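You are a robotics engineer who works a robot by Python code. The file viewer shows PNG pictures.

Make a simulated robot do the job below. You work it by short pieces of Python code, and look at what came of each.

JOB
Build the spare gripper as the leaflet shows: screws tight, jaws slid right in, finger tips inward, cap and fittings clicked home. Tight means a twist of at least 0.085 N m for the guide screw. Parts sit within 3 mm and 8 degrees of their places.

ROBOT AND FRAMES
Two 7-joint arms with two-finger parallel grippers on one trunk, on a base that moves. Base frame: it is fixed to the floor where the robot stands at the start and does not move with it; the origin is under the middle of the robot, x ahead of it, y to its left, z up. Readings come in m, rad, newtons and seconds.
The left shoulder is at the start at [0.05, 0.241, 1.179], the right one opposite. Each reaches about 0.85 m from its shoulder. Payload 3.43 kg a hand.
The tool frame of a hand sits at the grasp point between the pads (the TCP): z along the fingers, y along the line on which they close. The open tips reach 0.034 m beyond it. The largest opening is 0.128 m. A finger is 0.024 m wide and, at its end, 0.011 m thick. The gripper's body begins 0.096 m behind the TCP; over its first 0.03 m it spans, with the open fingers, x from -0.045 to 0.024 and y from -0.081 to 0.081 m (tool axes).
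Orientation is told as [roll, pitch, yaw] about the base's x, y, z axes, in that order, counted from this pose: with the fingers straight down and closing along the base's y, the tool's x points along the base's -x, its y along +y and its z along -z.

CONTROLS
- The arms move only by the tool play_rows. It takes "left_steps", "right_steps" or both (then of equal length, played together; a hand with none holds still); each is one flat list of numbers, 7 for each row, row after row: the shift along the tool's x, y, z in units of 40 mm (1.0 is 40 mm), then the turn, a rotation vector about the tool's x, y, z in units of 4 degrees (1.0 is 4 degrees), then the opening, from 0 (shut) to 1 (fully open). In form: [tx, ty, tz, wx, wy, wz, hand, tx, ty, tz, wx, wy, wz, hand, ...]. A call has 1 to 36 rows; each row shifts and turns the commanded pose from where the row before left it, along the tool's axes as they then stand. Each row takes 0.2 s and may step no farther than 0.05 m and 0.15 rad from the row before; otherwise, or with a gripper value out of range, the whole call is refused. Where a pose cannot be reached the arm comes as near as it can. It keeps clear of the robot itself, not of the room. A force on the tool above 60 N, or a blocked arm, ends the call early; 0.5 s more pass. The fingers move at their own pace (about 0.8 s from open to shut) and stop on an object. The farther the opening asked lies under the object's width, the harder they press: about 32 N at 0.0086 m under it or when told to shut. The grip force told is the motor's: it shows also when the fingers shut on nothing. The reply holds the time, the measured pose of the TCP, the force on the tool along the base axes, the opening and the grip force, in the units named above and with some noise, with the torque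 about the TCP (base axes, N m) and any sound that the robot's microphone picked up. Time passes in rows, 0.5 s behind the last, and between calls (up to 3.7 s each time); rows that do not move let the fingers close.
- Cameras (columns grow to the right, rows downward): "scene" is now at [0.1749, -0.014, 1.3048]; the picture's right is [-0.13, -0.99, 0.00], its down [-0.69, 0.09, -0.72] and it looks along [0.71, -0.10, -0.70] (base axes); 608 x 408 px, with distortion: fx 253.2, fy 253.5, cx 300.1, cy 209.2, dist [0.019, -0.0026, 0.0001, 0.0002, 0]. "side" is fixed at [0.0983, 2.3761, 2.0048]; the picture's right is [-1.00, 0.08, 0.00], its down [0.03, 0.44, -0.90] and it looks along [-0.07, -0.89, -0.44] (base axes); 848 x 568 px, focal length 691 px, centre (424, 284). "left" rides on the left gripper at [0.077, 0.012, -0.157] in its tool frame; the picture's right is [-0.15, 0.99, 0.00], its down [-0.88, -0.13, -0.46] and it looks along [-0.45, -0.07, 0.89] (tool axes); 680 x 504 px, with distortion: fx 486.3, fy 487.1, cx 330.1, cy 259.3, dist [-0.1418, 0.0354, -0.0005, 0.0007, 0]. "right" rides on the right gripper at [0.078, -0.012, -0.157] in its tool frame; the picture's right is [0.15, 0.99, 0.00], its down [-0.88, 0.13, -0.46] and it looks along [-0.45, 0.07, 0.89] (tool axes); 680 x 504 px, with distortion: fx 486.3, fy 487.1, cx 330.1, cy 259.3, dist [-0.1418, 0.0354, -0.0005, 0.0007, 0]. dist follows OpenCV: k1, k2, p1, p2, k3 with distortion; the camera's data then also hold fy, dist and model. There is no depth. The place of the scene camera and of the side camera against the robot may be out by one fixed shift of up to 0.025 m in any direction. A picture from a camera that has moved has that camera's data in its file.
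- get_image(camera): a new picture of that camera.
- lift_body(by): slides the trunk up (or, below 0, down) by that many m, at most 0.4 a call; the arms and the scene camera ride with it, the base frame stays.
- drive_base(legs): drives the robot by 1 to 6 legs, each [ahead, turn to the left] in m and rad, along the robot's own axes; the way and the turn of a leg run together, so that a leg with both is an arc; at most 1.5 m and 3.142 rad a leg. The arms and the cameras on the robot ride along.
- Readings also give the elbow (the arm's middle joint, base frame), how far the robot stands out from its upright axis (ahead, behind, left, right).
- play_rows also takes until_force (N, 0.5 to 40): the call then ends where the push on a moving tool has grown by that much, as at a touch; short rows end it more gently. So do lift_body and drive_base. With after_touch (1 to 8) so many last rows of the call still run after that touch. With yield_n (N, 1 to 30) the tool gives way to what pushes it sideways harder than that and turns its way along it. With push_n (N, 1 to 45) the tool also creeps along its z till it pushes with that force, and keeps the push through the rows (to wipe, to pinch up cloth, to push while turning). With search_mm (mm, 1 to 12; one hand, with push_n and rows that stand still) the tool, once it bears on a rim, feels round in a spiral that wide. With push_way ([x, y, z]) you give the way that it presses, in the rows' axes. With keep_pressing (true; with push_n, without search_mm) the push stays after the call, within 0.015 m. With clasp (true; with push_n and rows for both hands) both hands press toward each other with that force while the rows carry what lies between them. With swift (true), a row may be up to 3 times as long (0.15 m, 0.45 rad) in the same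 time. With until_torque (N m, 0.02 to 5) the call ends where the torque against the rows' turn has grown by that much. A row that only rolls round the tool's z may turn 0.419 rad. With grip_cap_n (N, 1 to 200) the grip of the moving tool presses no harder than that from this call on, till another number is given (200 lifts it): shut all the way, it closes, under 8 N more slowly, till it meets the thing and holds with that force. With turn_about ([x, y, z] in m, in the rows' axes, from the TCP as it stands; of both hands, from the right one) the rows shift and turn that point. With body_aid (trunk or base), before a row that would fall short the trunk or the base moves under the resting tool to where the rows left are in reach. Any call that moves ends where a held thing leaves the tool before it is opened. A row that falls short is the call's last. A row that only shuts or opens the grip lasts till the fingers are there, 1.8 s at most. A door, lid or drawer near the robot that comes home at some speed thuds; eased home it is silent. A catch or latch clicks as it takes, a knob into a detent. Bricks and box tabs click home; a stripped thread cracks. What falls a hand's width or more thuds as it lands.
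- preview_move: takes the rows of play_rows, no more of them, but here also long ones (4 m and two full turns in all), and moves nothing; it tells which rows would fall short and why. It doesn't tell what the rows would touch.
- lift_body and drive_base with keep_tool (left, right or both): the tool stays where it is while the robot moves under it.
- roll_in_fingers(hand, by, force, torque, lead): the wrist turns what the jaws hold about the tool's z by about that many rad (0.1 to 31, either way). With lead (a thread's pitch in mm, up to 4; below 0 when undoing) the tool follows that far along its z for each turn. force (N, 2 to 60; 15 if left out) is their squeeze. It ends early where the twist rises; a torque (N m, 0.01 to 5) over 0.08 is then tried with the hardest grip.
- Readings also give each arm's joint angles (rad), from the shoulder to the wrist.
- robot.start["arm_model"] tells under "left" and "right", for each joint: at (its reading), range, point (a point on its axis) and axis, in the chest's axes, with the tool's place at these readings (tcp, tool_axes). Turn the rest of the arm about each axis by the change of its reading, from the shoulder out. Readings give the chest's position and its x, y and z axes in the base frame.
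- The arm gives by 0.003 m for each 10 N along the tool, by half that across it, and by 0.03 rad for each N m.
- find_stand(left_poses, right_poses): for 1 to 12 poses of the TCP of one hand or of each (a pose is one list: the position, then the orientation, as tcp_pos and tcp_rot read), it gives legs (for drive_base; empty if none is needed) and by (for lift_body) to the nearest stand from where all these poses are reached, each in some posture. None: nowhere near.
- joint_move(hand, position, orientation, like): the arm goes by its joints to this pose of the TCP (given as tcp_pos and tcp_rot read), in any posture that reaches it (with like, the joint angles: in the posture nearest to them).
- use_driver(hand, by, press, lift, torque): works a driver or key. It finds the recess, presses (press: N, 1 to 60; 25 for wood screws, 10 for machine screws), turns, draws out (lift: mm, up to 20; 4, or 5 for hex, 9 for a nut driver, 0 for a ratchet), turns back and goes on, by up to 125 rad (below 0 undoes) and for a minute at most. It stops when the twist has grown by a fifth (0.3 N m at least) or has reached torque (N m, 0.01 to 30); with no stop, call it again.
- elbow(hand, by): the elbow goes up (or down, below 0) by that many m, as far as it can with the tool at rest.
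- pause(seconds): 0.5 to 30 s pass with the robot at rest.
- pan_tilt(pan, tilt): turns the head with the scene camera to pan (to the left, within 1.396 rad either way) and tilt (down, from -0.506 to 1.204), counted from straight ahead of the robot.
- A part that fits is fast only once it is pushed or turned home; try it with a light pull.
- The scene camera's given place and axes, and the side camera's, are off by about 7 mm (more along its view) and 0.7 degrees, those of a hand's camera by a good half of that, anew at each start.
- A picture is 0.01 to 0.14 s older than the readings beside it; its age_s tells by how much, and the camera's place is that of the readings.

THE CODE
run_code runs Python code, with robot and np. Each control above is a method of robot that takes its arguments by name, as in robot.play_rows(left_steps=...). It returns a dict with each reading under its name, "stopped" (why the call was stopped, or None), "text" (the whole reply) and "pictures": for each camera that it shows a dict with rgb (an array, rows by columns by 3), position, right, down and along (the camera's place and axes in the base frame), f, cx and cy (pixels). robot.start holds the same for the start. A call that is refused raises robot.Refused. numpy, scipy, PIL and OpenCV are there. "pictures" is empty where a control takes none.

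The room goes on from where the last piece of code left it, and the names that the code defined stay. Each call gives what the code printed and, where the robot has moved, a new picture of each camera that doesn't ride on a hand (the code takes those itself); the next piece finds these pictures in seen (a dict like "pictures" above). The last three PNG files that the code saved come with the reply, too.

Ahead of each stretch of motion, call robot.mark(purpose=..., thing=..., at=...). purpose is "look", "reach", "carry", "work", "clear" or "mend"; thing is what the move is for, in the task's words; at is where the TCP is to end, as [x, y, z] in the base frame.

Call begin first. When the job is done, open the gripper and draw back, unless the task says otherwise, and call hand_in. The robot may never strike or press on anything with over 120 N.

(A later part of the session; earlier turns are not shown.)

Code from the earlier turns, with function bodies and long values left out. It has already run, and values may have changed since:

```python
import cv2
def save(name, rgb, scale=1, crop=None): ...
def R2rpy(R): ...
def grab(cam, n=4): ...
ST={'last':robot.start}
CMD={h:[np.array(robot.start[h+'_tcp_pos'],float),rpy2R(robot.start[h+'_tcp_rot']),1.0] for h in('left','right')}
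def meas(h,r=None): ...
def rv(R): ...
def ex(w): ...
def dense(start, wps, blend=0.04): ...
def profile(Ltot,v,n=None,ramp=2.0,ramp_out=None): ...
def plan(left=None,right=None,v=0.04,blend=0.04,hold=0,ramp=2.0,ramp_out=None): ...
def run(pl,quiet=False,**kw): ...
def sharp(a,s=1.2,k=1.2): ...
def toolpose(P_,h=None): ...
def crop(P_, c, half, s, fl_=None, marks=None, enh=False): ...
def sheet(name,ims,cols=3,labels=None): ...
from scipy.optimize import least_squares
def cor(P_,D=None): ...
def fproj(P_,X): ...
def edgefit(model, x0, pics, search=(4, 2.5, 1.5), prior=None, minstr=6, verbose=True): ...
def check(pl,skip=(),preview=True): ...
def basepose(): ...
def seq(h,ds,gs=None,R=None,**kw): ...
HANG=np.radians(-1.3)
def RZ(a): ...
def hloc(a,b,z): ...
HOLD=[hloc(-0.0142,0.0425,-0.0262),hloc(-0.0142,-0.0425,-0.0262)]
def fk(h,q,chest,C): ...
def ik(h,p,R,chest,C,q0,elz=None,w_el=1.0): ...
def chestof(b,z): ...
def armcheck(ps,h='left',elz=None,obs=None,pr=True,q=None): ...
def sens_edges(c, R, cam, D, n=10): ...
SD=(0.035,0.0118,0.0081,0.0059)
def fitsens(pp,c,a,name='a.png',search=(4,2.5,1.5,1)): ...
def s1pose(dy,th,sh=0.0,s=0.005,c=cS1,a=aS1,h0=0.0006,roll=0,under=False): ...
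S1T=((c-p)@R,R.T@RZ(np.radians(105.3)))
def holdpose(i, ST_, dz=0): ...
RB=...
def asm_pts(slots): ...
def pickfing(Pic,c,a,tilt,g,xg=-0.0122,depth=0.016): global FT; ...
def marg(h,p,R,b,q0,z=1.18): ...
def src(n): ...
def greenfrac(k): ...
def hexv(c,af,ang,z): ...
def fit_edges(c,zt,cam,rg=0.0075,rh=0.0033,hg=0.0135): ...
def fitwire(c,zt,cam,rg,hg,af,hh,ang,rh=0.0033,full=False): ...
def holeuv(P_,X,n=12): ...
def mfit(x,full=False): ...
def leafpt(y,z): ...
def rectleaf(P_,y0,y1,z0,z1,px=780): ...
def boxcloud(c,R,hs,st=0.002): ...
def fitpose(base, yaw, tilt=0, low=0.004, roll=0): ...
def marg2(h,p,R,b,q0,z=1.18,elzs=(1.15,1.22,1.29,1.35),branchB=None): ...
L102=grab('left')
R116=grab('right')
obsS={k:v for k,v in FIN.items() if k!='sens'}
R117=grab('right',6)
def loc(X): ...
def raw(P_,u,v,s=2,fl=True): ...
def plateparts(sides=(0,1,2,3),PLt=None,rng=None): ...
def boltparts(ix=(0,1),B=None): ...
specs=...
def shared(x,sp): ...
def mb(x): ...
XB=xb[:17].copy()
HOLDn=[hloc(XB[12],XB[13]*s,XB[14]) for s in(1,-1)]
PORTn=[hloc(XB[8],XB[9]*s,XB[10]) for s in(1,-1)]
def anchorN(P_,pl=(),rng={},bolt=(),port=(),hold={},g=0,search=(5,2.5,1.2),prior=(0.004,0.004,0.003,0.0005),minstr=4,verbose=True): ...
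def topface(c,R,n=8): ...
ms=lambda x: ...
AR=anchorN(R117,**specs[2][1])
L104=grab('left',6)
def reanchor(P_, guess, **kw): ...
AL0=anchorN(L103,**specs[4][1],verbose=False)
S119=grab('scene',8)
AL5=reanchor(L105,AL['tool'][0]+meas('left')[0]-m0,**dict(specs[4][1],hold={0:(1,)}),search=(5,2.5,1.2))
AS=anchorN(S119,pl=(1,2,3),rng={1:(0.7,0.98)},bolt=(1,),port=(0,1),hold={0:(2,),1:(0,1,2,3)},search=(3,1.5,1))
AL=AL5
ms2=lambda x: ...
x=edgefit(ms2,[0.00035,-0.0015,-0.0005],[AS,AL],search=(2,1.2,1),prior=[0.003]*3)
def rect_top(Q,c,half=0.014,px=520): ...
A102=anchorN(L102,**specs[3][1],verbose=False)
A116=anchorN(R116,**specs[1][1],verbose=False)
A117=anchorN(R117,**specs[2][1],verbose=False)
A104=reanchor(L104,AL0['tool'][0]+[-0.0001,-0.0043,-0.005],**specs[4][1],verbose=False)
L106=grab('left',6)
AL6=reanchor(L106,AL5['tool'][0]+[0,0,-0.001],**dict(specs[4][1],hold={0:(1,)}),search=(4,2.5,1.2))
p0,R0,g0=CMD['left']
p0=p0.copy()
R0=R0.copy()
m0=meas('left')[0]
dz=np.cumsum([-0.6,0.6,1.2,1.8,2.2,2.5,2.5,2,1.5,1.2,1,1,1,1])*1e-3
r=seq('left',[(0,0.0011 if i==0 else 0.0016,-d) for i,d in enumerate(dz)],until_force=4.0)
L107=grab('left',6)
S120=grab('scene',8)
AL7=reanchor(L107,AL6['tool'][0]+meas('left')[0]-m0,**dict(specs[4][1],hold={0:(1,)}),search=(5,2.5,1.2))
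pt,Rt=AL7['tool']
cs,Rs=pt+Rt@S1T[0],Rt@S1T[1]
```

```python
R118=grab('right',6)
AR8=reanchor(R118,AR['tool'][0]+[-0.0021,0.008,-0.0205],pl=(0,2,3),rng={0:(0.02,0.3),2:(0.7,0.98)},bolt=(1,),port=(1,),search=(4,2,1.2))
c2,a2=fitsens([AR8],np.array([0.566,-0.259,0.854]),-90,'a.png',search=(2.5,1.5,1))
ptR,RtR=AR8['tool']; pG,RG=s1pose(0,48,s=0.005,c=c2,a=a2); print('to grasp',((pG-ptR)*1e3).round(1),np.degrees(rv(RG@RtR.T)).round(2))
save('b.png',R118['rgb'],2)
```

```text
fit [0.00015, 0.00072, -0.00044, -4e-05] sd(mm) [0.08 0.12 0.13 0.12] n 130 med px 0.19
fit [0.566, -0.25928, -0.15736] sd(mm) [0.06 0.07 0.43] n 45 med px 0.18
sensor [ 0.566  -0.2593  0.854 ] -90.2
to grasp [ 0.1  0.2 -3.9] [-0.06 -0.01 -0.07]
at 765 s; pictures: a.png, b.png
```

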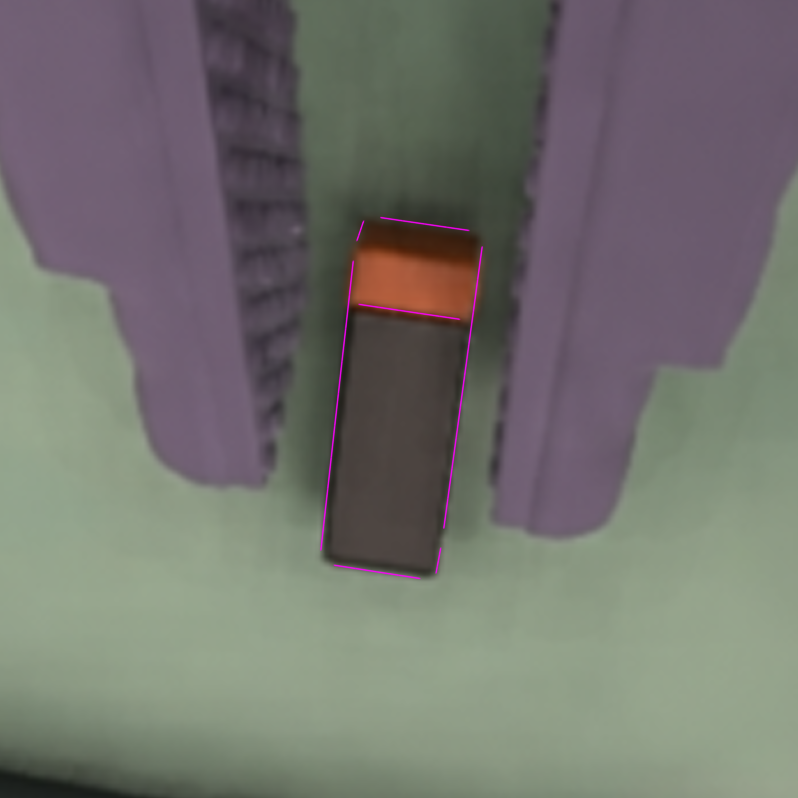

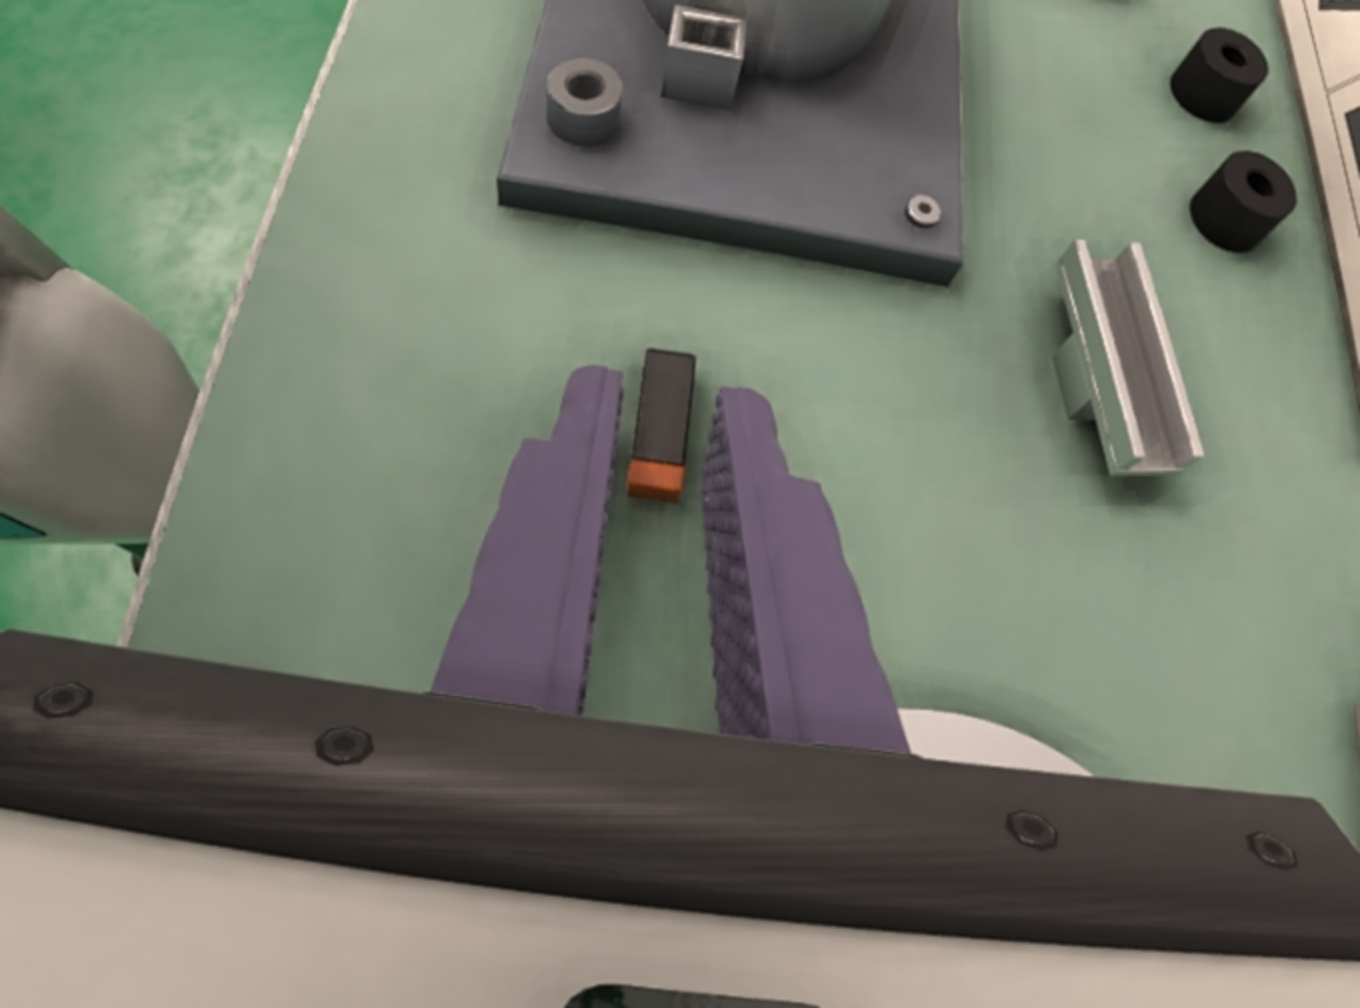

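```python
p0,R0,g0=CMD['right']; p0=p0.copy(); R0=R0.copy(); m0=meas('right')[0]
robot.mark(purpose='reach',thing='sensor',at=(p0+[0,0.0003,-0.005]).round(4).tolist())
r=seq('right',[(0,0.0003,-d) for d in np.cumsum([1.5,1.5,1,1,1,1,1])*1e-3],until_force=2.0)
if r['stopped']: CMD['right'][1]=R0; CMD['right'][2]=g0
print('went',((meas('right')[0]-m0)*1e3).round(1))
R119=grab('right',6)
AR9=reanchor(R119,AR8['tool'][0]+[0,0,-0.005],pl=(0,2,3),rng={0:(0.02,0.3),2:(0.7,0.98)},bolt=(1,),port=(1,),search=(4,2,1.2))
ptR,RtR=AR9['tool']; print('went (pic)',((ptR-AR8['tool'][0])*1e3).round(1),'corner z',(ptR+RtR@[-0.012,0,0.034])[2])
pL,RL,_=CMD['left']; gO=0.0175/0.128
park=np.array([0.55,0.05,1.03])
plx=plan(left=[(pL-RL[:,2]*0.035,RL,gO),(park,RL,gO)],v=0.035,blend=0.02); 
plx['left']=[(p,R,gO) for p,R,g in plx['left']]
rowsL=[(pL,RL,gO)]*3+plx['left']
rowsR=[(CMD['right'][0]+[0,0,0.0003],R0,0)]*len(rowsL)
pl2={'left':rowsL,'right':rowsR}; check({'left':rowsL})
for o in armcheck(rowsL,'left',obs=obsS,pr=False)[2::2]: print(*o)
```

```text
right pos [ 0.5663 -0.2876  0.8811] rpy [  0.1  48.  -90.1] err mm [ 1.4 -0.6  3.3] F [-0.2, -1.8, 1.3] T [-0.01, 0.01, -0.05] w 0.0197 gf 0.0
  t 767.1 stopped: stopped in row 7 (right hand): the force on the tool changed by as much as was asked; the commanded pose now lies on the row's line, as far along as the tool got | base [0.2357, -0.2961, 0.028] chest z 1.1825 ["right joints allow a turn about the tool's z of: [3.316, -4.014]", 'stops so far: 3', "stopped in row 7 (right hand): the force on the tool changed by as much as was asked; the commanded pose now lies on the row's line, as far along as the tool got"]
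went [-1.1 -0.4 -4.5]
fit [-6e-05, -0.00044, -1e-05, 0.00011] sd(mm) [0.08 0.11 0.11 0.12] n 131 med px 0.18
went (pic) [-0.1  0.5 -5. ] corner z 0.8495630143703752
left 10 rows; min clearance [(4.2, 'housing', 4, 0), (4.2, 'housing', 4, 1), (4.2, 'housing', 4, 2)]
every row is in reach
2 0.0 [0.369, 0.225, 1.278] [('tip-/ports', 3.7), ('tip-/holders', 3.8), ('tip+/holders', 4.5)] [-0.65, 2.01, 0.08, 2.05, -0.47, 0.72, 1.38]
4 0.0 [0.343, 0.232, 1.278] [('tip+/jaws', 21.3), ('tip+/brass', 24.0), ('tip+/guide', 24.5)] [-0.47, 1.96, -0.01, 2.03, -0.52, 0.84, 1.43]
6 0.0 [0.296, 0.238, 1.278] [('tip+/brass', 59.7), ('tip+/jaws', 70.1), ('tip+/guide', 72.9)] [-0.05, 1.9, -0.27, 1.99, -0.56, 1.06, 1.48]
8 0.0 [0.267, 0.239, 1.278] [('flange/brass', 273.4), ('upper/brass', 294.8), ('flange/leaflet', 297.2)] [0.25, 1.9, -0.45, 1.93, -0.55, 1.25, 1.5]
at 767 s; pictures: scene, side
```

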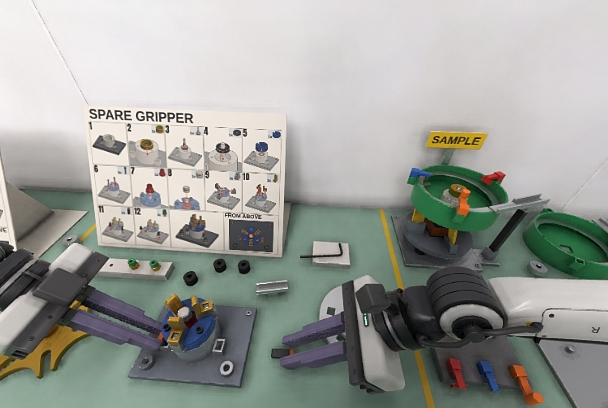

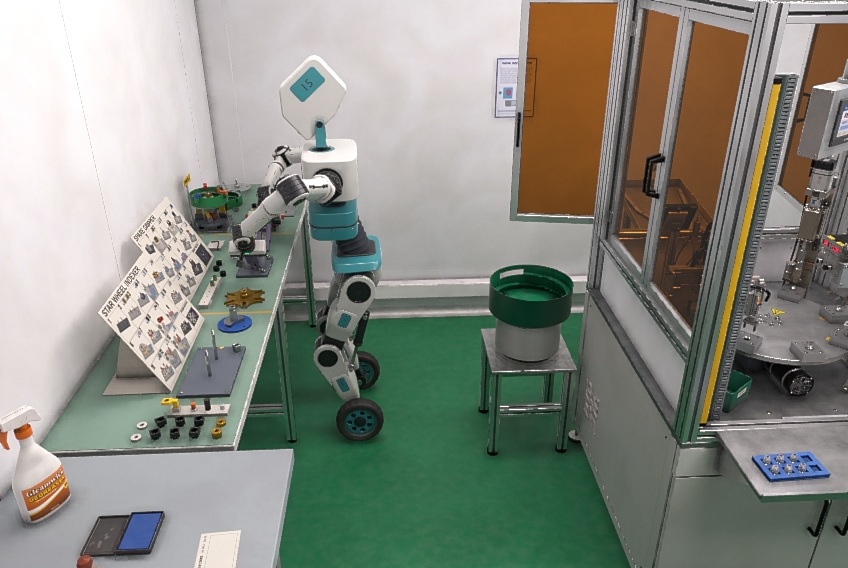

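```python
robot.mark(purpose='clear',thing='sensor',at=park.tolist())
r=run(pl2)
R120=grab('right',6); L108=grab('left',6); S121=grab('scene',8)
AR0=reanchor(R120,AR9['tool'][0],pl=(0,2,3),rng={0:(0.02,0.3),2:(0.7,0.98)},bolt=(1,),port=(1,),search=(4,2,1.2))
c2,a2=fitsens([AR0],np.array([0.566,-0.2593,0.854]),-90,'b.png',search=(2.5,1.5,1))
ptR,RtR=AR0['tool']; S2T=(RtR.T@(c2-ptR),RtR.T@RZ(np.radians(a2))); print(S2T,S1T)
AL8=anchorN(L108,pl=(0,1,2),rng={0:(0.3,0.98),2:(0.02,0.5)},bolt=(0,),port=(0,),hold={0:(1,)},search=(6,3,1.5))
cs=HOLDn[0]+[0,0,0.0175-0.0172]
sheet('a.png',[crop(S121,fproj(AS,HOLD[0]+[0,-0.0,0.01])[0],33,12)[0],crop(AL8,fproj(AL8,HOLD[0])[0],50,8,marks=[fproj(AL8,p[0]) for p in AL8['parts']]+[fproj(AL8,e) for e in sens_edges(cs,Rs,AL8['position'],SD)])[0]],2)
```

```text
left pos [0.5509 0.054  1.0304] rpy [ -0.1 -42.2 -91.2] err mm [0.9 4.  0.4] F [0.5, -0.6, -0.3] T [0.01, 0.02, 0.0] w 0.0169 gf 0.0
right pos [ 0.5664 -0.2876  0.8811] rpy [  0.1  48.  -90.1] err mm [ 0.1  0.  -0.3] F [0.3, 1.1, 0.3] T [0.04, 0.02, 0.01] w 0.0111 gf 31.7
  t 770.0 stopped: None | base [0.2358, -0.2962, 0.028] chest z 1.1826 ["left joints allow a turn about the tool's z of: [4.712, -2.269]", "right joints allow a turn about the tool's z of: [3.316, -4.014]", 'stops so far: 3']
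fit [-0.00028, 5e-05, -1e-05, 0.00013] sd(mm) [0.08 0.11 0.11 0.13] n 130 med px 0.18
fit [0.56621, -0.25945, -0.15541] sd(mm) [0.06 0.08 0.4 ] n 31 med px 0.12
sensor [ 0.5662 -0.2594  0.854 ] -89.0
(array([-0.0007,  0.0004,  0.04  ]), array([[-0.6675,  0.0125,  0.7445],
       [ 0.0194,  0.9998,  0.0006],
       [-0.7444,  0.0149, -0.6676]])) (array([-0.0009, -0.0005,  0.0411]), array([[-0.6704,  0.0001,  0.742 ],
       [ 0.0003,  1.    ,  0.0002],
       [-0.742 ,  0.0004, -0.6704]]))
fit [-0.00039, -0.00245, -0.00039, 2e-05] sd(mm) [0.08 0.29 0.26 0.14] n 122 med px 0.16
at 770 s; pictures: scene, side, b.png, a.png
```

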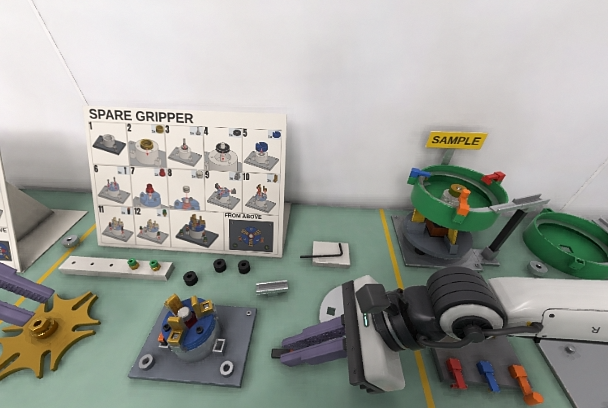

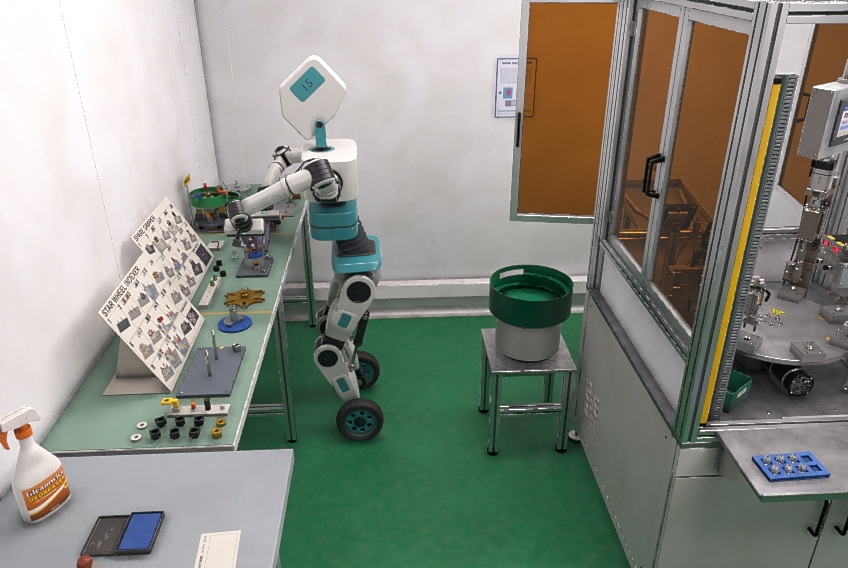

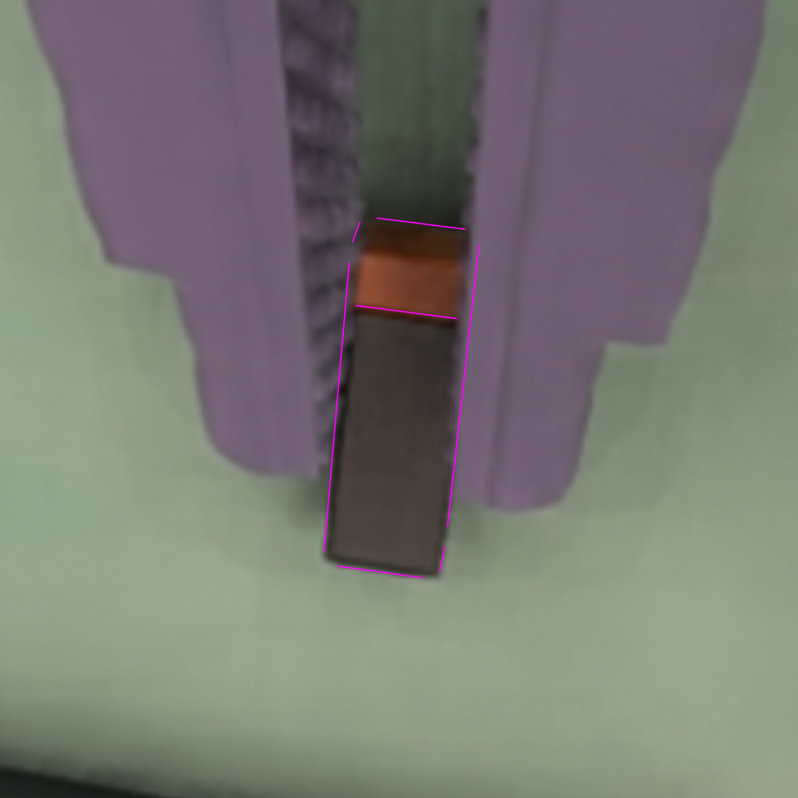

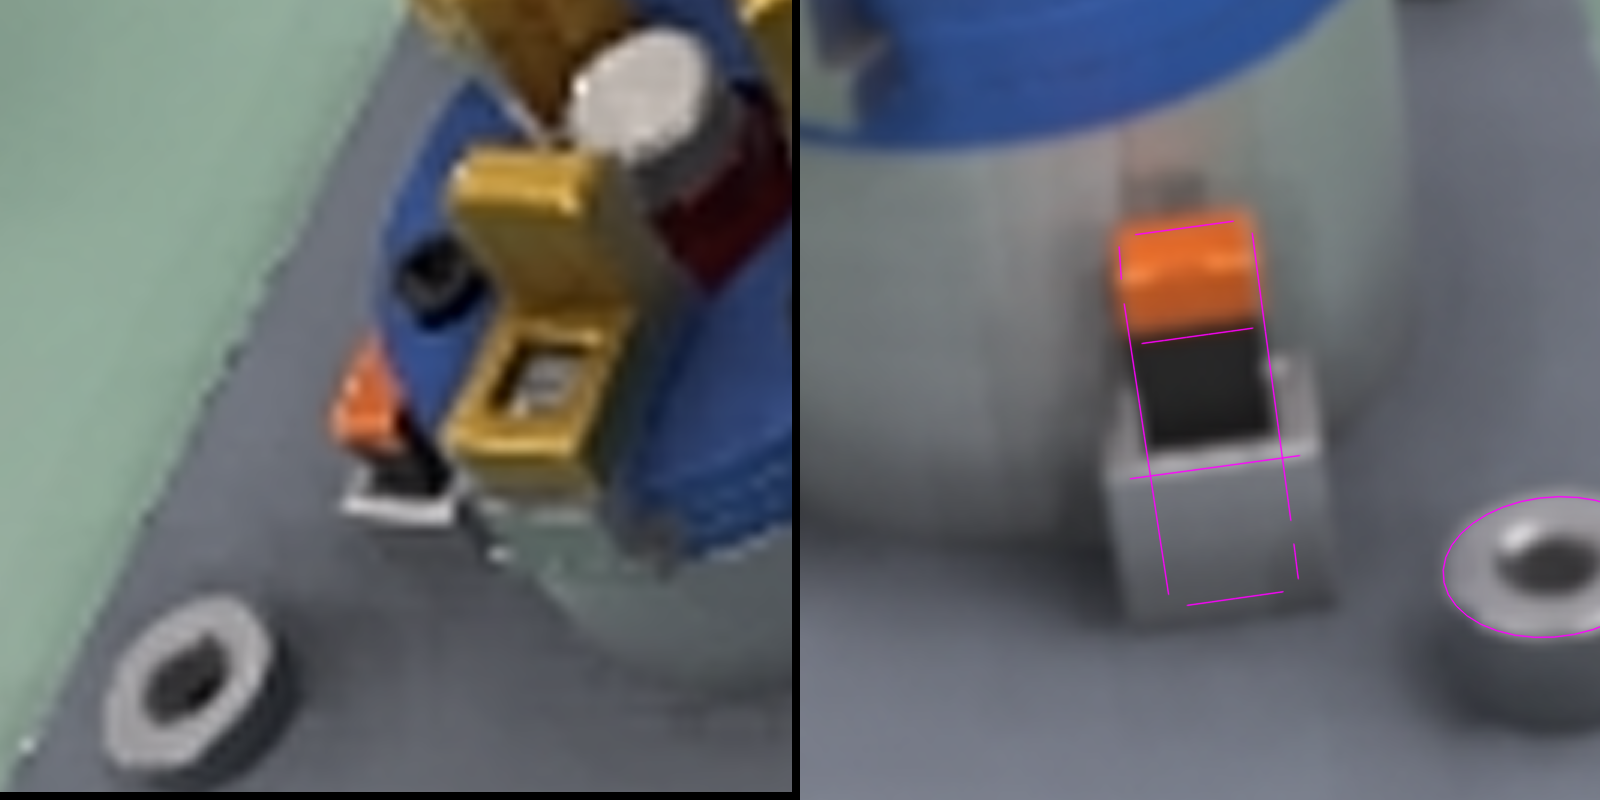

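```python
Rs2=RZ(np.radians(np.degrees(R2rpy(RtR))[2])); S2T=(np.array([-0.0008,0.0003,0.0401]),RtR.T@Rs2)
u=S2T[1][:,0].copy(); u[1]=0; u/=np.linalg.norm(u); S2T=(S2T[0],np.c_[u,[0,1,0],np.cross(u,[0,1,0])]); print(S2T)
ph,Rh=holdpose(1,S2T,0.008); ph=ph+[0,-0.006,0]; print(ph,np.degrees(R2rpy(Rh)))
pR,RR,_=CMD['right']
# j7 lowers for which sense of the roll about the tool's z?
r=ST['last']; q=np.array(r['right_joint angles']); ch=np.array(r['chest position']); C=np.array(r['chest axes']); F0=fk('right',q,ch,C); q2=q.copy(); q2[6]-=0.1; sg=np.sign(rv(F0['R'].T@fk('right',q2,ch,C)['R'])[2]); print('sense',sg,q)
def rollpath(p0,R0,p1,R1,sg,pts,n):
    # R = R0 * Rz(sg*pi*t) * exp(t*rest)
    rest=rv((R0@ex([0,0,sg*np.pi])).T@R1); out=[]
    f,L=dense((p0,np.eye(3),0),[(p,np.eye(3),0) for p in pts]+[(p1,np.eye(3),0)],0.04)
    ss=profile(1.0,1,n,3.0,4.0)
    for s in ss:
        t=np.clip((s-0.1)/0.78,0,1); t=t*t*(3-2*t)*0.5+t*0.5
        out.append((f(s*L)[0],R0@ex([0,0,sg*np.pi*t])@ex(rest*t),0))
    return out
rows=rollpath(pR,RR,ph,Rh,sg,[pR+[0,0.005,0.05],np.array([0.565,-0.225,0.96])],24)
rows+=[rows[-1]]
st=[np.linalg.norm(rv(a[1].T@b_[1])) for a,b_ in zip([CMD['right']]+rows[:-1],rows)]; print(np.round(st,2))
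for o in armcheck(rows,'right',obs={**obsS,**RB},pr=False)[::2]: print(*o)
print([round(float((p+R@S2T[0])[2]-0.85),3) for p,R,g in rows])
try: check({'right':rows})
except Exception as e: print(e)
```

```text
(array([-0.0008,  0.0003,  0.0401]), array([[-0.6676,  0.    ,  0.7445],
       [ 0.    ,  1.    ,  0.    ],
       [-0.7445,  0.    , -0.6676]]))
[ 0.5645 -0.1925  0.9346] [  0.    -41.881  88.7  ]
sense -1.0 [ 1.292  0.824 -1.792  2.171 -1.782  0.51  -0.257]
[0.   0.   0.   0.05 0.13 0.16 0.19 0.21 0.22 0.23 0.24 0.24 0.24 0.24 0.22 0.21 0.19 0.16 0.13 0.06 0.   0.   0.   0.   0.  ]
0 0.0 [0.51, -0.749, 1.116] [('tip-/ports', 69.1), ('tip+/ports', 72.6), ('tip+/holders', 87.8)] [1.29, 0.83, -1.78, 2.18, -1.78, 0.52, -0.26]
2 0.0 [0.509, -0.75, 1.116] [('tip-/ports', 68.3), ('tip+/ports', 71.9), ('fin-/ports', 91.6)] [1.28, 0.83, -1.74, 2.19, -1.77, 0.55, -0.25]
4 0.0 [0.507, -0.752, 1.116] [('tip-/ports', 70.1), ('tip+/ports', 72.4), ('fin-/ports', 96.3)] [1.27, 0.84, -1.69, 2.21, -1.75, 0.59, -0.43]
6 0.0 [0.508, -0.751, 1.116] [('tip-/ports', 72.7), ('tip+/ports', 73.3), ('tip+/brass', 92.1)] [1.27, 0.84, -1.64, 2.22, -1.71, 0.63, -0.78]
8 0.0 [0.514, -0.745, 1.116] [('tip-/ports', 72.5), ('tip+/ports', 72.5), ('tip+/brass', 85.5)] [1.27, 0.81, -1.6, 2.21, -1.67, 0.66, -1.21]
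10 0.0 [0.524, -0.733, 1.116] [('tip-/ports', 69.3), ('tip+/ports', 69.3), ('tip+/brass', 74.4)] [1.28, 0.76, -1.57, 2.19, -1.65, 0.71, -1.66]
12 0.0 [0.537, -0.717, 1.116] [('tip+/brass', 60.4), ('tip+/guide', 62.1), ('tip+/jaws', 62.7)] [1.3, 0.7, -1.54, 2.17, -1.66, 0.78, -2.09]
14 0.0 [0.549, -0.699, 1.116] [('tip+/guide', 51.0), ('tip+/brass', 51.4), ('tip-/brass', 52.3)] [1.31, 0.63, -1.51, 2.16, -1.71, 0.84, -2.46]
16 0.0 [0.558, -0.683, 1.116] [('tip-/brass', 39.2), ('tip+/guide', 40.8), ('tip-/guide', 40.8)] [1.32, 0.57, -1.51, 2.15, -1.79, 0.88, -2.76]
18 0.0 [0.565, -0.669, 1.116] [('tip-/brass', 26.3), ('tip-/guide', 27.1), ('tip+/guide', 28.0)] [1.33, 0.52, -1.53, 2.15, -1.87, 0.88, -2.97]
20 0.0 [0.571, -0.657, 1.118] [('tip-/guide', 15.0), ('tip+/guide', 16.7), ('tip-/jaws', 17.7)] [1.34, 0.48, -1.58, 2.12, -1.91, 0.85, -2.98]
22 0.0 [0.573, -0.651, 1.115] [('tip-/guide', 9.0), ('tip+/guide', 11.0), ('tip-/jaws', 14.0)] [1.34, 0.46, -1.59, 2.11, -1.93, 0.85, -2.97]
24 0.0 [0.573, -0.65, 1.115] [('tip-/guide', 8.3), ('tip+/guide', 10.3), ('tip-/jaws', 13.7)] [1.34, 0.45, -1.59, 2.1, -1.93, 0.85, -2.97]
[0.005, 0.009, 0.015, 0.023, 0.031, 0.038, 0.045, 0.051, 0.056, 0.061, 0.064, 0.068, 0.071, 0.074, 0.076, 0.076, 0.075, 0.073, 0.069, 0.065, 0.061, 0.058, 0.056, 0.055, 0.055]
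right 25 rows; min clearance [(14.1, 'housing', 7, 23), (14.1, 'housing', 7, 24), (15.0, 'housing', 7, 22)]
every row is in reach
at 770 s; pictures: scene, side
```

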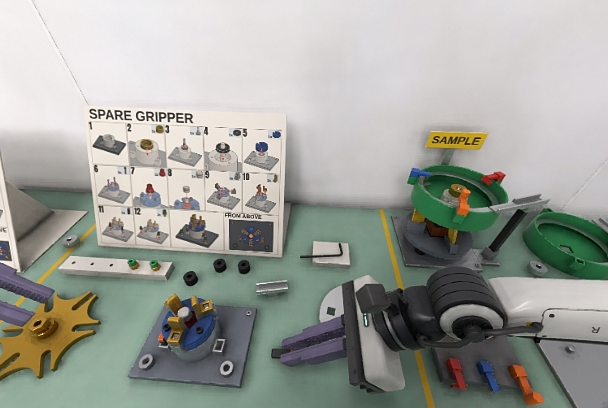

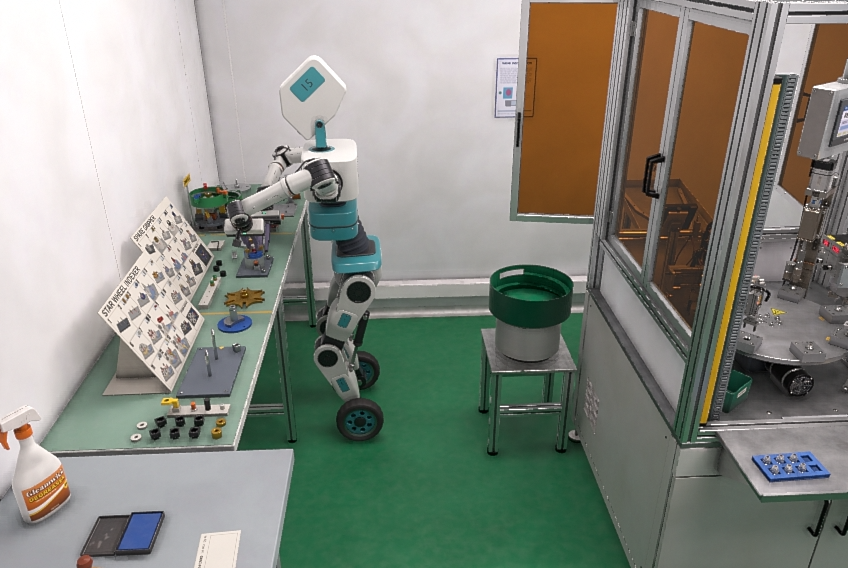

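```python
def rollpath(p0,R0,p1,R1,sg,pts,n,a=3,b=3):
    rest=rv((R0@ex([0,0,sg*np.pi])).T@R1); out=[]
    f,L=dense((p0,np.eye(3),0),[(p,np.eye(3),0) for p in pts]+[(p1,np.eye(3),0)],0.04)
    ss=profile(1.0,1,n,2.0,4.0); ts=np.r_[np.zeros(a),profile(1.0,1,n-a-b,2.0,2.0),np.ones(b)]
    return [(f(s*L)[0],R0@ex([0,0,sg*np.pi*t])@ex(rest*t),0) for s,t in zip(ss,ts)]
rows=rollpath(pR,RR,ph,Rh,sg,[pR+[0,0.005,0.05],np.array([0.565,-0.225,0.96])],29,2,3); rows+=[rows[-1]]
st=[np.linalg.norm(rv(a[1].T@b_[1])) for a,b_ in zip([CMD['right']]+rows[:-1],rows)]; print(np.round(st,3))
def lowest(p,R):
    V=[p+R@np.array([sx*0.012,sy*0.017,0.034]) for sx in(1,-1) for sy in(1,-1)]+[p+R@(S2T[0]+S2T[1]@(np.array([a_,b_,c_])*np.array(SD[:3])/2)) for a_ in(1,-1) for b_ in(1,-1) for c_ in(1,-1)]
    return min(v[2] for v in V)
print([round(float(lowest(p,R)-0.85),3) for p,R,g in rows])
ext=rows+[(ph+[0,0.006,-d],Rh,0) for d in(0.008,0.016,0.026)]
check({'right':ext})
ch,C=chestof(basepose(),1.183)
for elz in(1.116,1.16,1.2): print(ik('right',ext[-1][0],Rh,ch,C,np.array([1.34,0.45,-1.59,2.1,-1.93,0.85,-2.9]),elz)[0].round(2))
```

```text
[0.    0.    0.036 0.107 0.142 0.142 0.142 0.142 0.142 0.142 0.142 0.142 0.142 0.142 0.142 0.142 0.142 0.142 0.142 0.142 0.142 0.142 0.142 0.142 0.107 0.036
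 0.    0.    0.    0.   ]
[0.001, 0.006, 0.011, 0.016, 0.021, 0.025, 0.03, 0.034, 0.038, 0.042, 0.046, 0.049, 0.051, 0.052, 0.054, 0.055, 0.057, 0.058, 0.058, 0.058, 0.057, 0.055, 0.052, 0.048, 0.045, 0.042, 0.04, 0.038, 0.038, 0.038]
right 33 rows; min clearance [(2.6, 'housing', 7, 31), (3.1, 'housing', 7, 32), (4.1, 'housing', 7, 30)]
every row is in reach
[ 1.35  0.43 -1.69  2.06 -1.99  0.76 -2.94]
[ 1.51  0.4  -1.85  2.06 -1.97  0.62 -2.84]
[ 1.66  0.35 -2.    2.06 -1.99  0.48 -2.73]
at 770 s; pictures: scene, side
```

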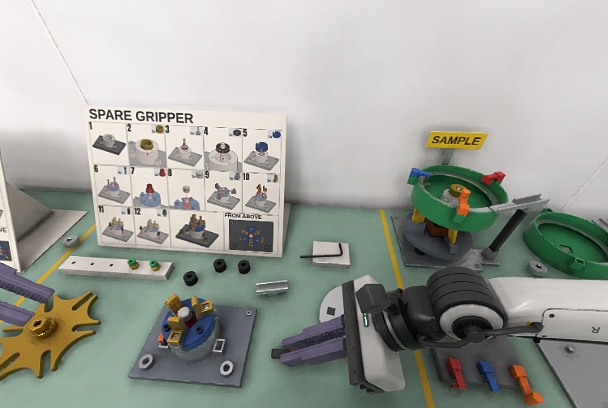

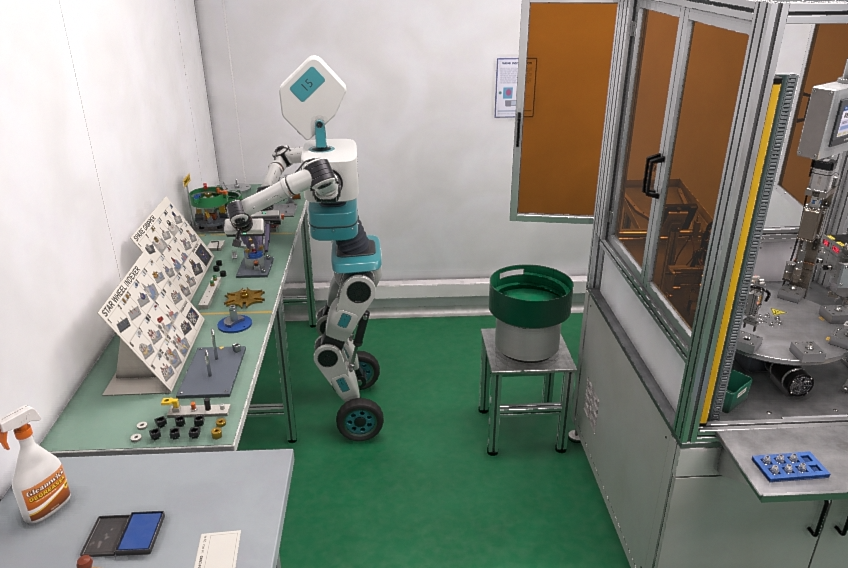

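```python
robot.mark(purpose='carry',thing='sensor',at=ph.round(4).tolist())
r=run({'right':rows})
print(r['right_joint angles'],r['right_elbow'])
R121=grab('right',6); S122=grab('scene',8)
specR=dict(pl=(0,2,3),rng={0:(0.02,0.8),2:(0.4,0.98)},bolt=(1,),port=(1,),hold={1:(0,2,3)})
AR1=anchorN(R121,**specR,search=(7,3.5,1.5,1.0))
AS=anchorN(S122,pl=(1,2,3),rng={1:(0.7,0.98),3:(0.02,0.3)},bolt=(),port=(0,),hold={0:(2,),1:(2,)},search=(3,1.5,1))
pt,Rt=AR1['tool']; cs,Rs=pt+Rt@S2T[0],Rt@S2T[1]; print('right only',((cs-Rs[:,0]*0.0175-HOLDn[1])*1e3).round(1),Rs.round(3))
mk=[fproj(AS,p[0]) for p in AS['parts']]+[fproj(AS,e) for e in topface(cs,Rs)+sens_edges(cs,Rs,AS['position'],SD)]
sheet('a.png',[crop(AS,fproj(AS,HOLD[1]+[0,-0.0,0.01])[0],33,12,marks=mk)[0],crop(AR1,fproj(AR1,HOLD[1]+[0,0,0.01])[0],66,6,marks=[fproj(AR1,p[0]) for p in AR1['parts']]+[fproj(AR1,e) for e in sens_edges(cs,Rs,AR1['position'],SD)])[0]],2)
save('b.png',crop(AR1,(340,252),(340,252),2,marks=[fproj(AR1,p[0]) for p in AR1['parts']])[0])
```

```text
right pos [ 0.5663 -0.192   0.9354] rpy [  0.2 -42.1  88.6] err mm [1.8 0.5 0.8] F [0.8, -0.7, 0.2] T [0.0, 0.01, -0.02] w 0.0111 gf 31.5
  t 776.2 stopped: None | base [0.2358, -0.2962, 0.028] chest z 1.1824 ["right joints allow a turn about the tool's z of: [6.283, -1.396]", 'stops so far: 3']
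[1.59, 0.424, -1.838, 2.103, -1.883, 0.621, -2.855] [0.5837, -0.6439, 1.1837]
fit [-0.00016, -0.00526, 0.00364, -0.00021] sd(mm) [0.07 0.28 0.14 0.14] n 77 med px 0.25
fit [0.0, 0.00185, 0.00555, 0.00128] sd(mm) [0.24 0.31 0.73 0.26] n 118 med px 0.29
right only [ 0.9 -2.3  8.8] [[ 0.002 -1.    -0.022]
 [-0.002  0.022 -1.   ]
 [ 1.     0.002 -0.002]]
at 776 s; pictures: scene, side, a.png, b.png
```

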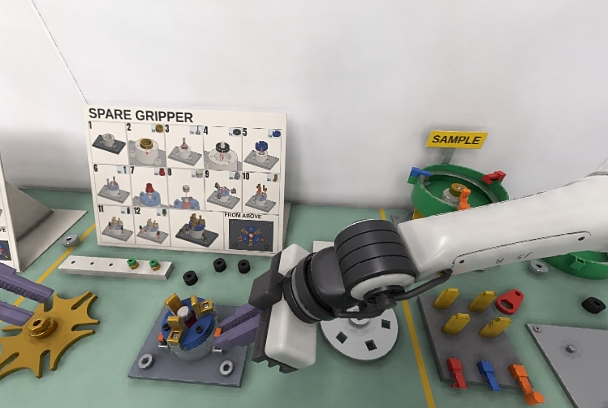

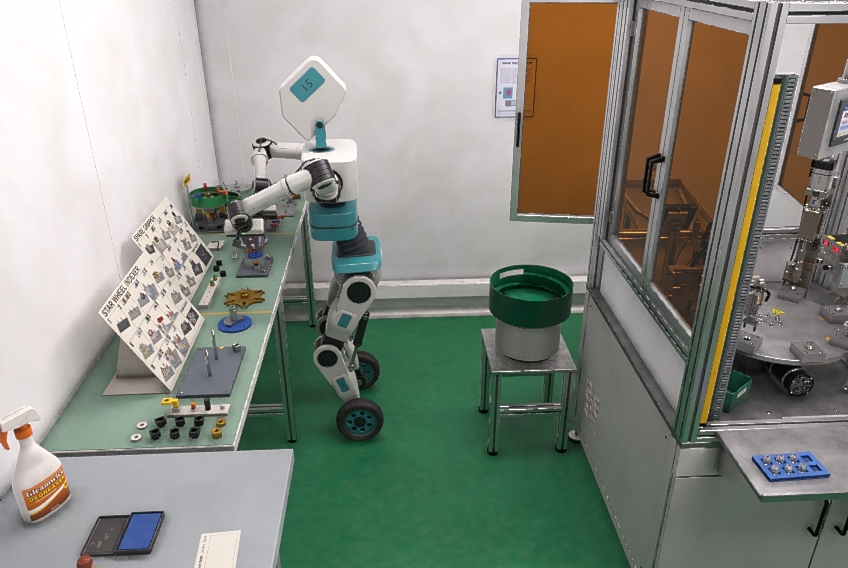

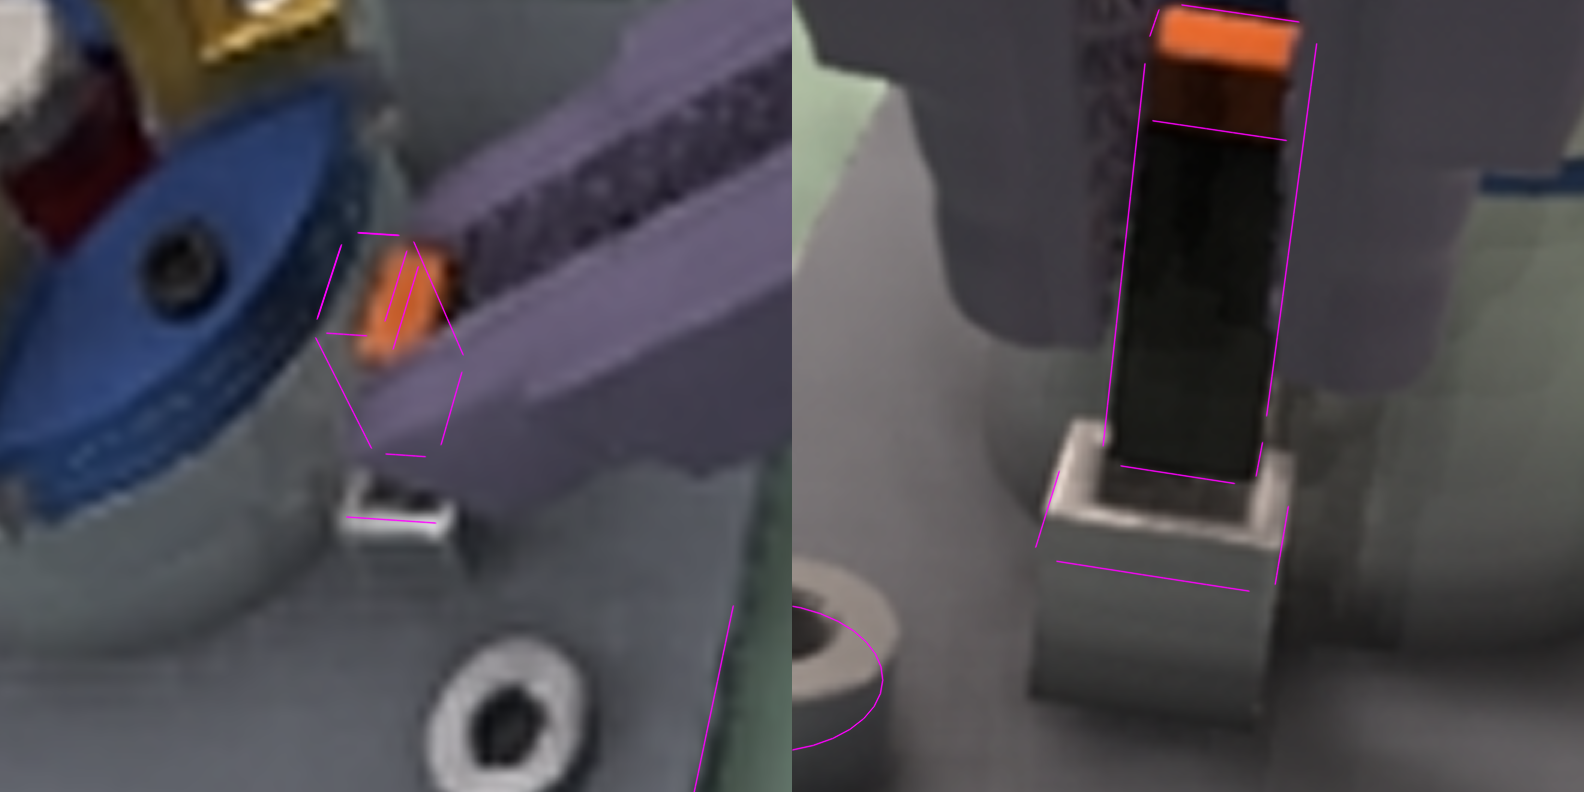

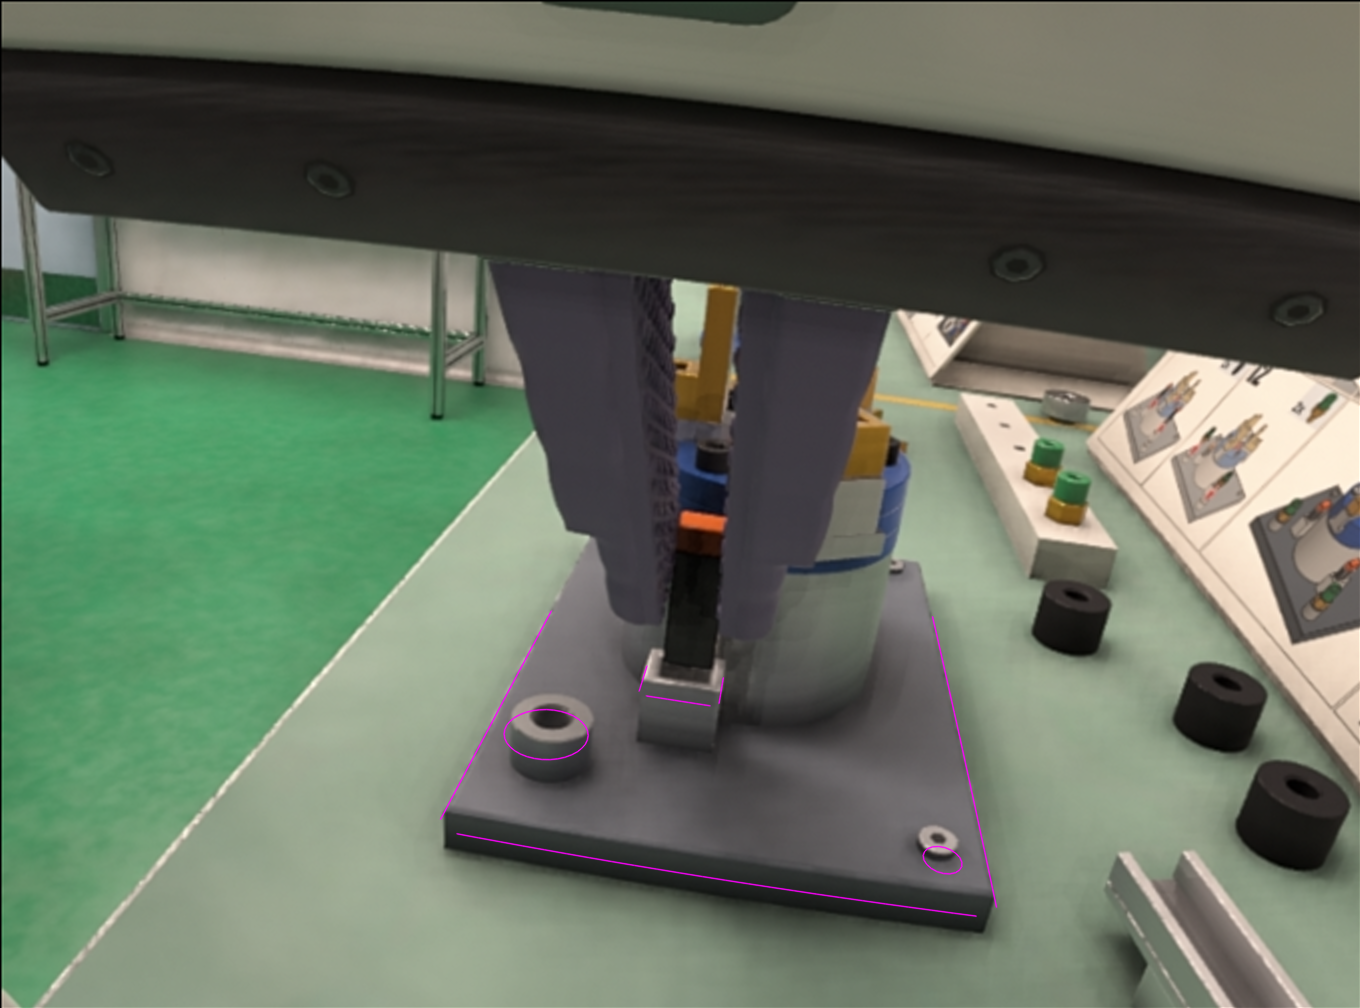

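```python
def initpts(P_,pairs,prior=0.004):
    # shift of the camera that brings known points onto their pixels; returns the guessed TCP
    Q=cor(P_)
    def f(d):
        Q2=dict(Q); Q2['position']=Q['position']+d
        return np.concatenate([(fproj(Q2,X)[0]-uv)/0.7 for X,uv in pairs]+[d/prior])
    return toolpose(P_)[0]+least_squares(f,np.zeros(3),x_scale=0.001).x
g_=initpts(R121,[(PORTn[1],raw(R121,552,717)),(hloc(XB[4],-XB[5],XB[6]),raw(R121,937,838))]); print(g_-toolpose(R121)[0])
AR1=reanchor(R121,g_,**specR)
AS0=anchorN(S121,pl=(1,2,3),rng={1:(0.7,0.98)},bolt=(1,),port=(0,1),hold={0:(2,),1:(0,1,2,3)},search=(3,1.5,1))
S2_=dict(S122); S2_['position']=S122['position']-AS0['shift'][:3]
AS=anchorN(S2_,pl=(1,2,3),rng={1:(0.7,0.98),3:(0.02,0.3)},bolt=(),port=(0,1),hold={0:(2,),1:(2,)},search=(2,1.2,1),prior=(0.002,0.002,0.001,0.0003))
pt,Rt=AR1['tool']; cs,Rs=pt+Rt@S2T[0],Rt@S2T[1]; print('right only',((cs-Rs[:,0]*0.0175-HOLDn[1])*1e3).round(1),Rs.round(3))
AL=AR1
x=edgefit(ms2,[0,0.001,-0.0005],[AS,AR1],search=(2,1.2,1),prior=[0.003]*3); print('both',((cs+x-Rs[:,0]*0.0175-HOLDn[1])*1e3).round(1))
mk=[fproj(AS,p[0]) for p in AS['parts']]+[fproj(AS,e) for e in topface(cs+x,Rs)]
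sheet('a.png',[crop(AS,fproj(AS,HOLD[1]+[0,-0.0,0.01])[0],33,12,marks=mk)[0],crop(AR1,fproj(AR1,HOLD[1]+[0,0,0.01])[0],66,6,marks=[fproj(AR1,p[0]) for p in AR1['parts']]+[fproj(AR1,e) for e in sens_edges(cs+x,Rs,AR1['position'],SD)])[0]],2)
```

```text
[ 0.     -0.0018 -0.003 ]
fit [-4e-05, -0.00044, 0.00055, -0.00041] sd(mm) [0.06 0.14 0.11 0.11] n 155 med px 0.15
fit [0.00018, 0.00211, 0.00261, -0.00011] sd(mm) [0.22 0.21 0.61 0.13] n 194 med px 0.16
fit [3e-05, 8e-05, -6e-05, 0.00012] sd(mm) [0.19 0.22 0.55 0.15] n 157 med px 0.21
right only [ 0.9 -8.9  9. ] [[ 0.002 -1.    -0.02 ]
 [-0.002  0.02  -1.   ]
 [ 1.     0.002 -0.002]]
fit [0.00017, 0.00203, -0.00118] sd(mm) [0.07 0.28 0.15] n 62 med px 0.24
both [ 1.1 -6.9  7.8]
at 776 s; pictures: a.png
```

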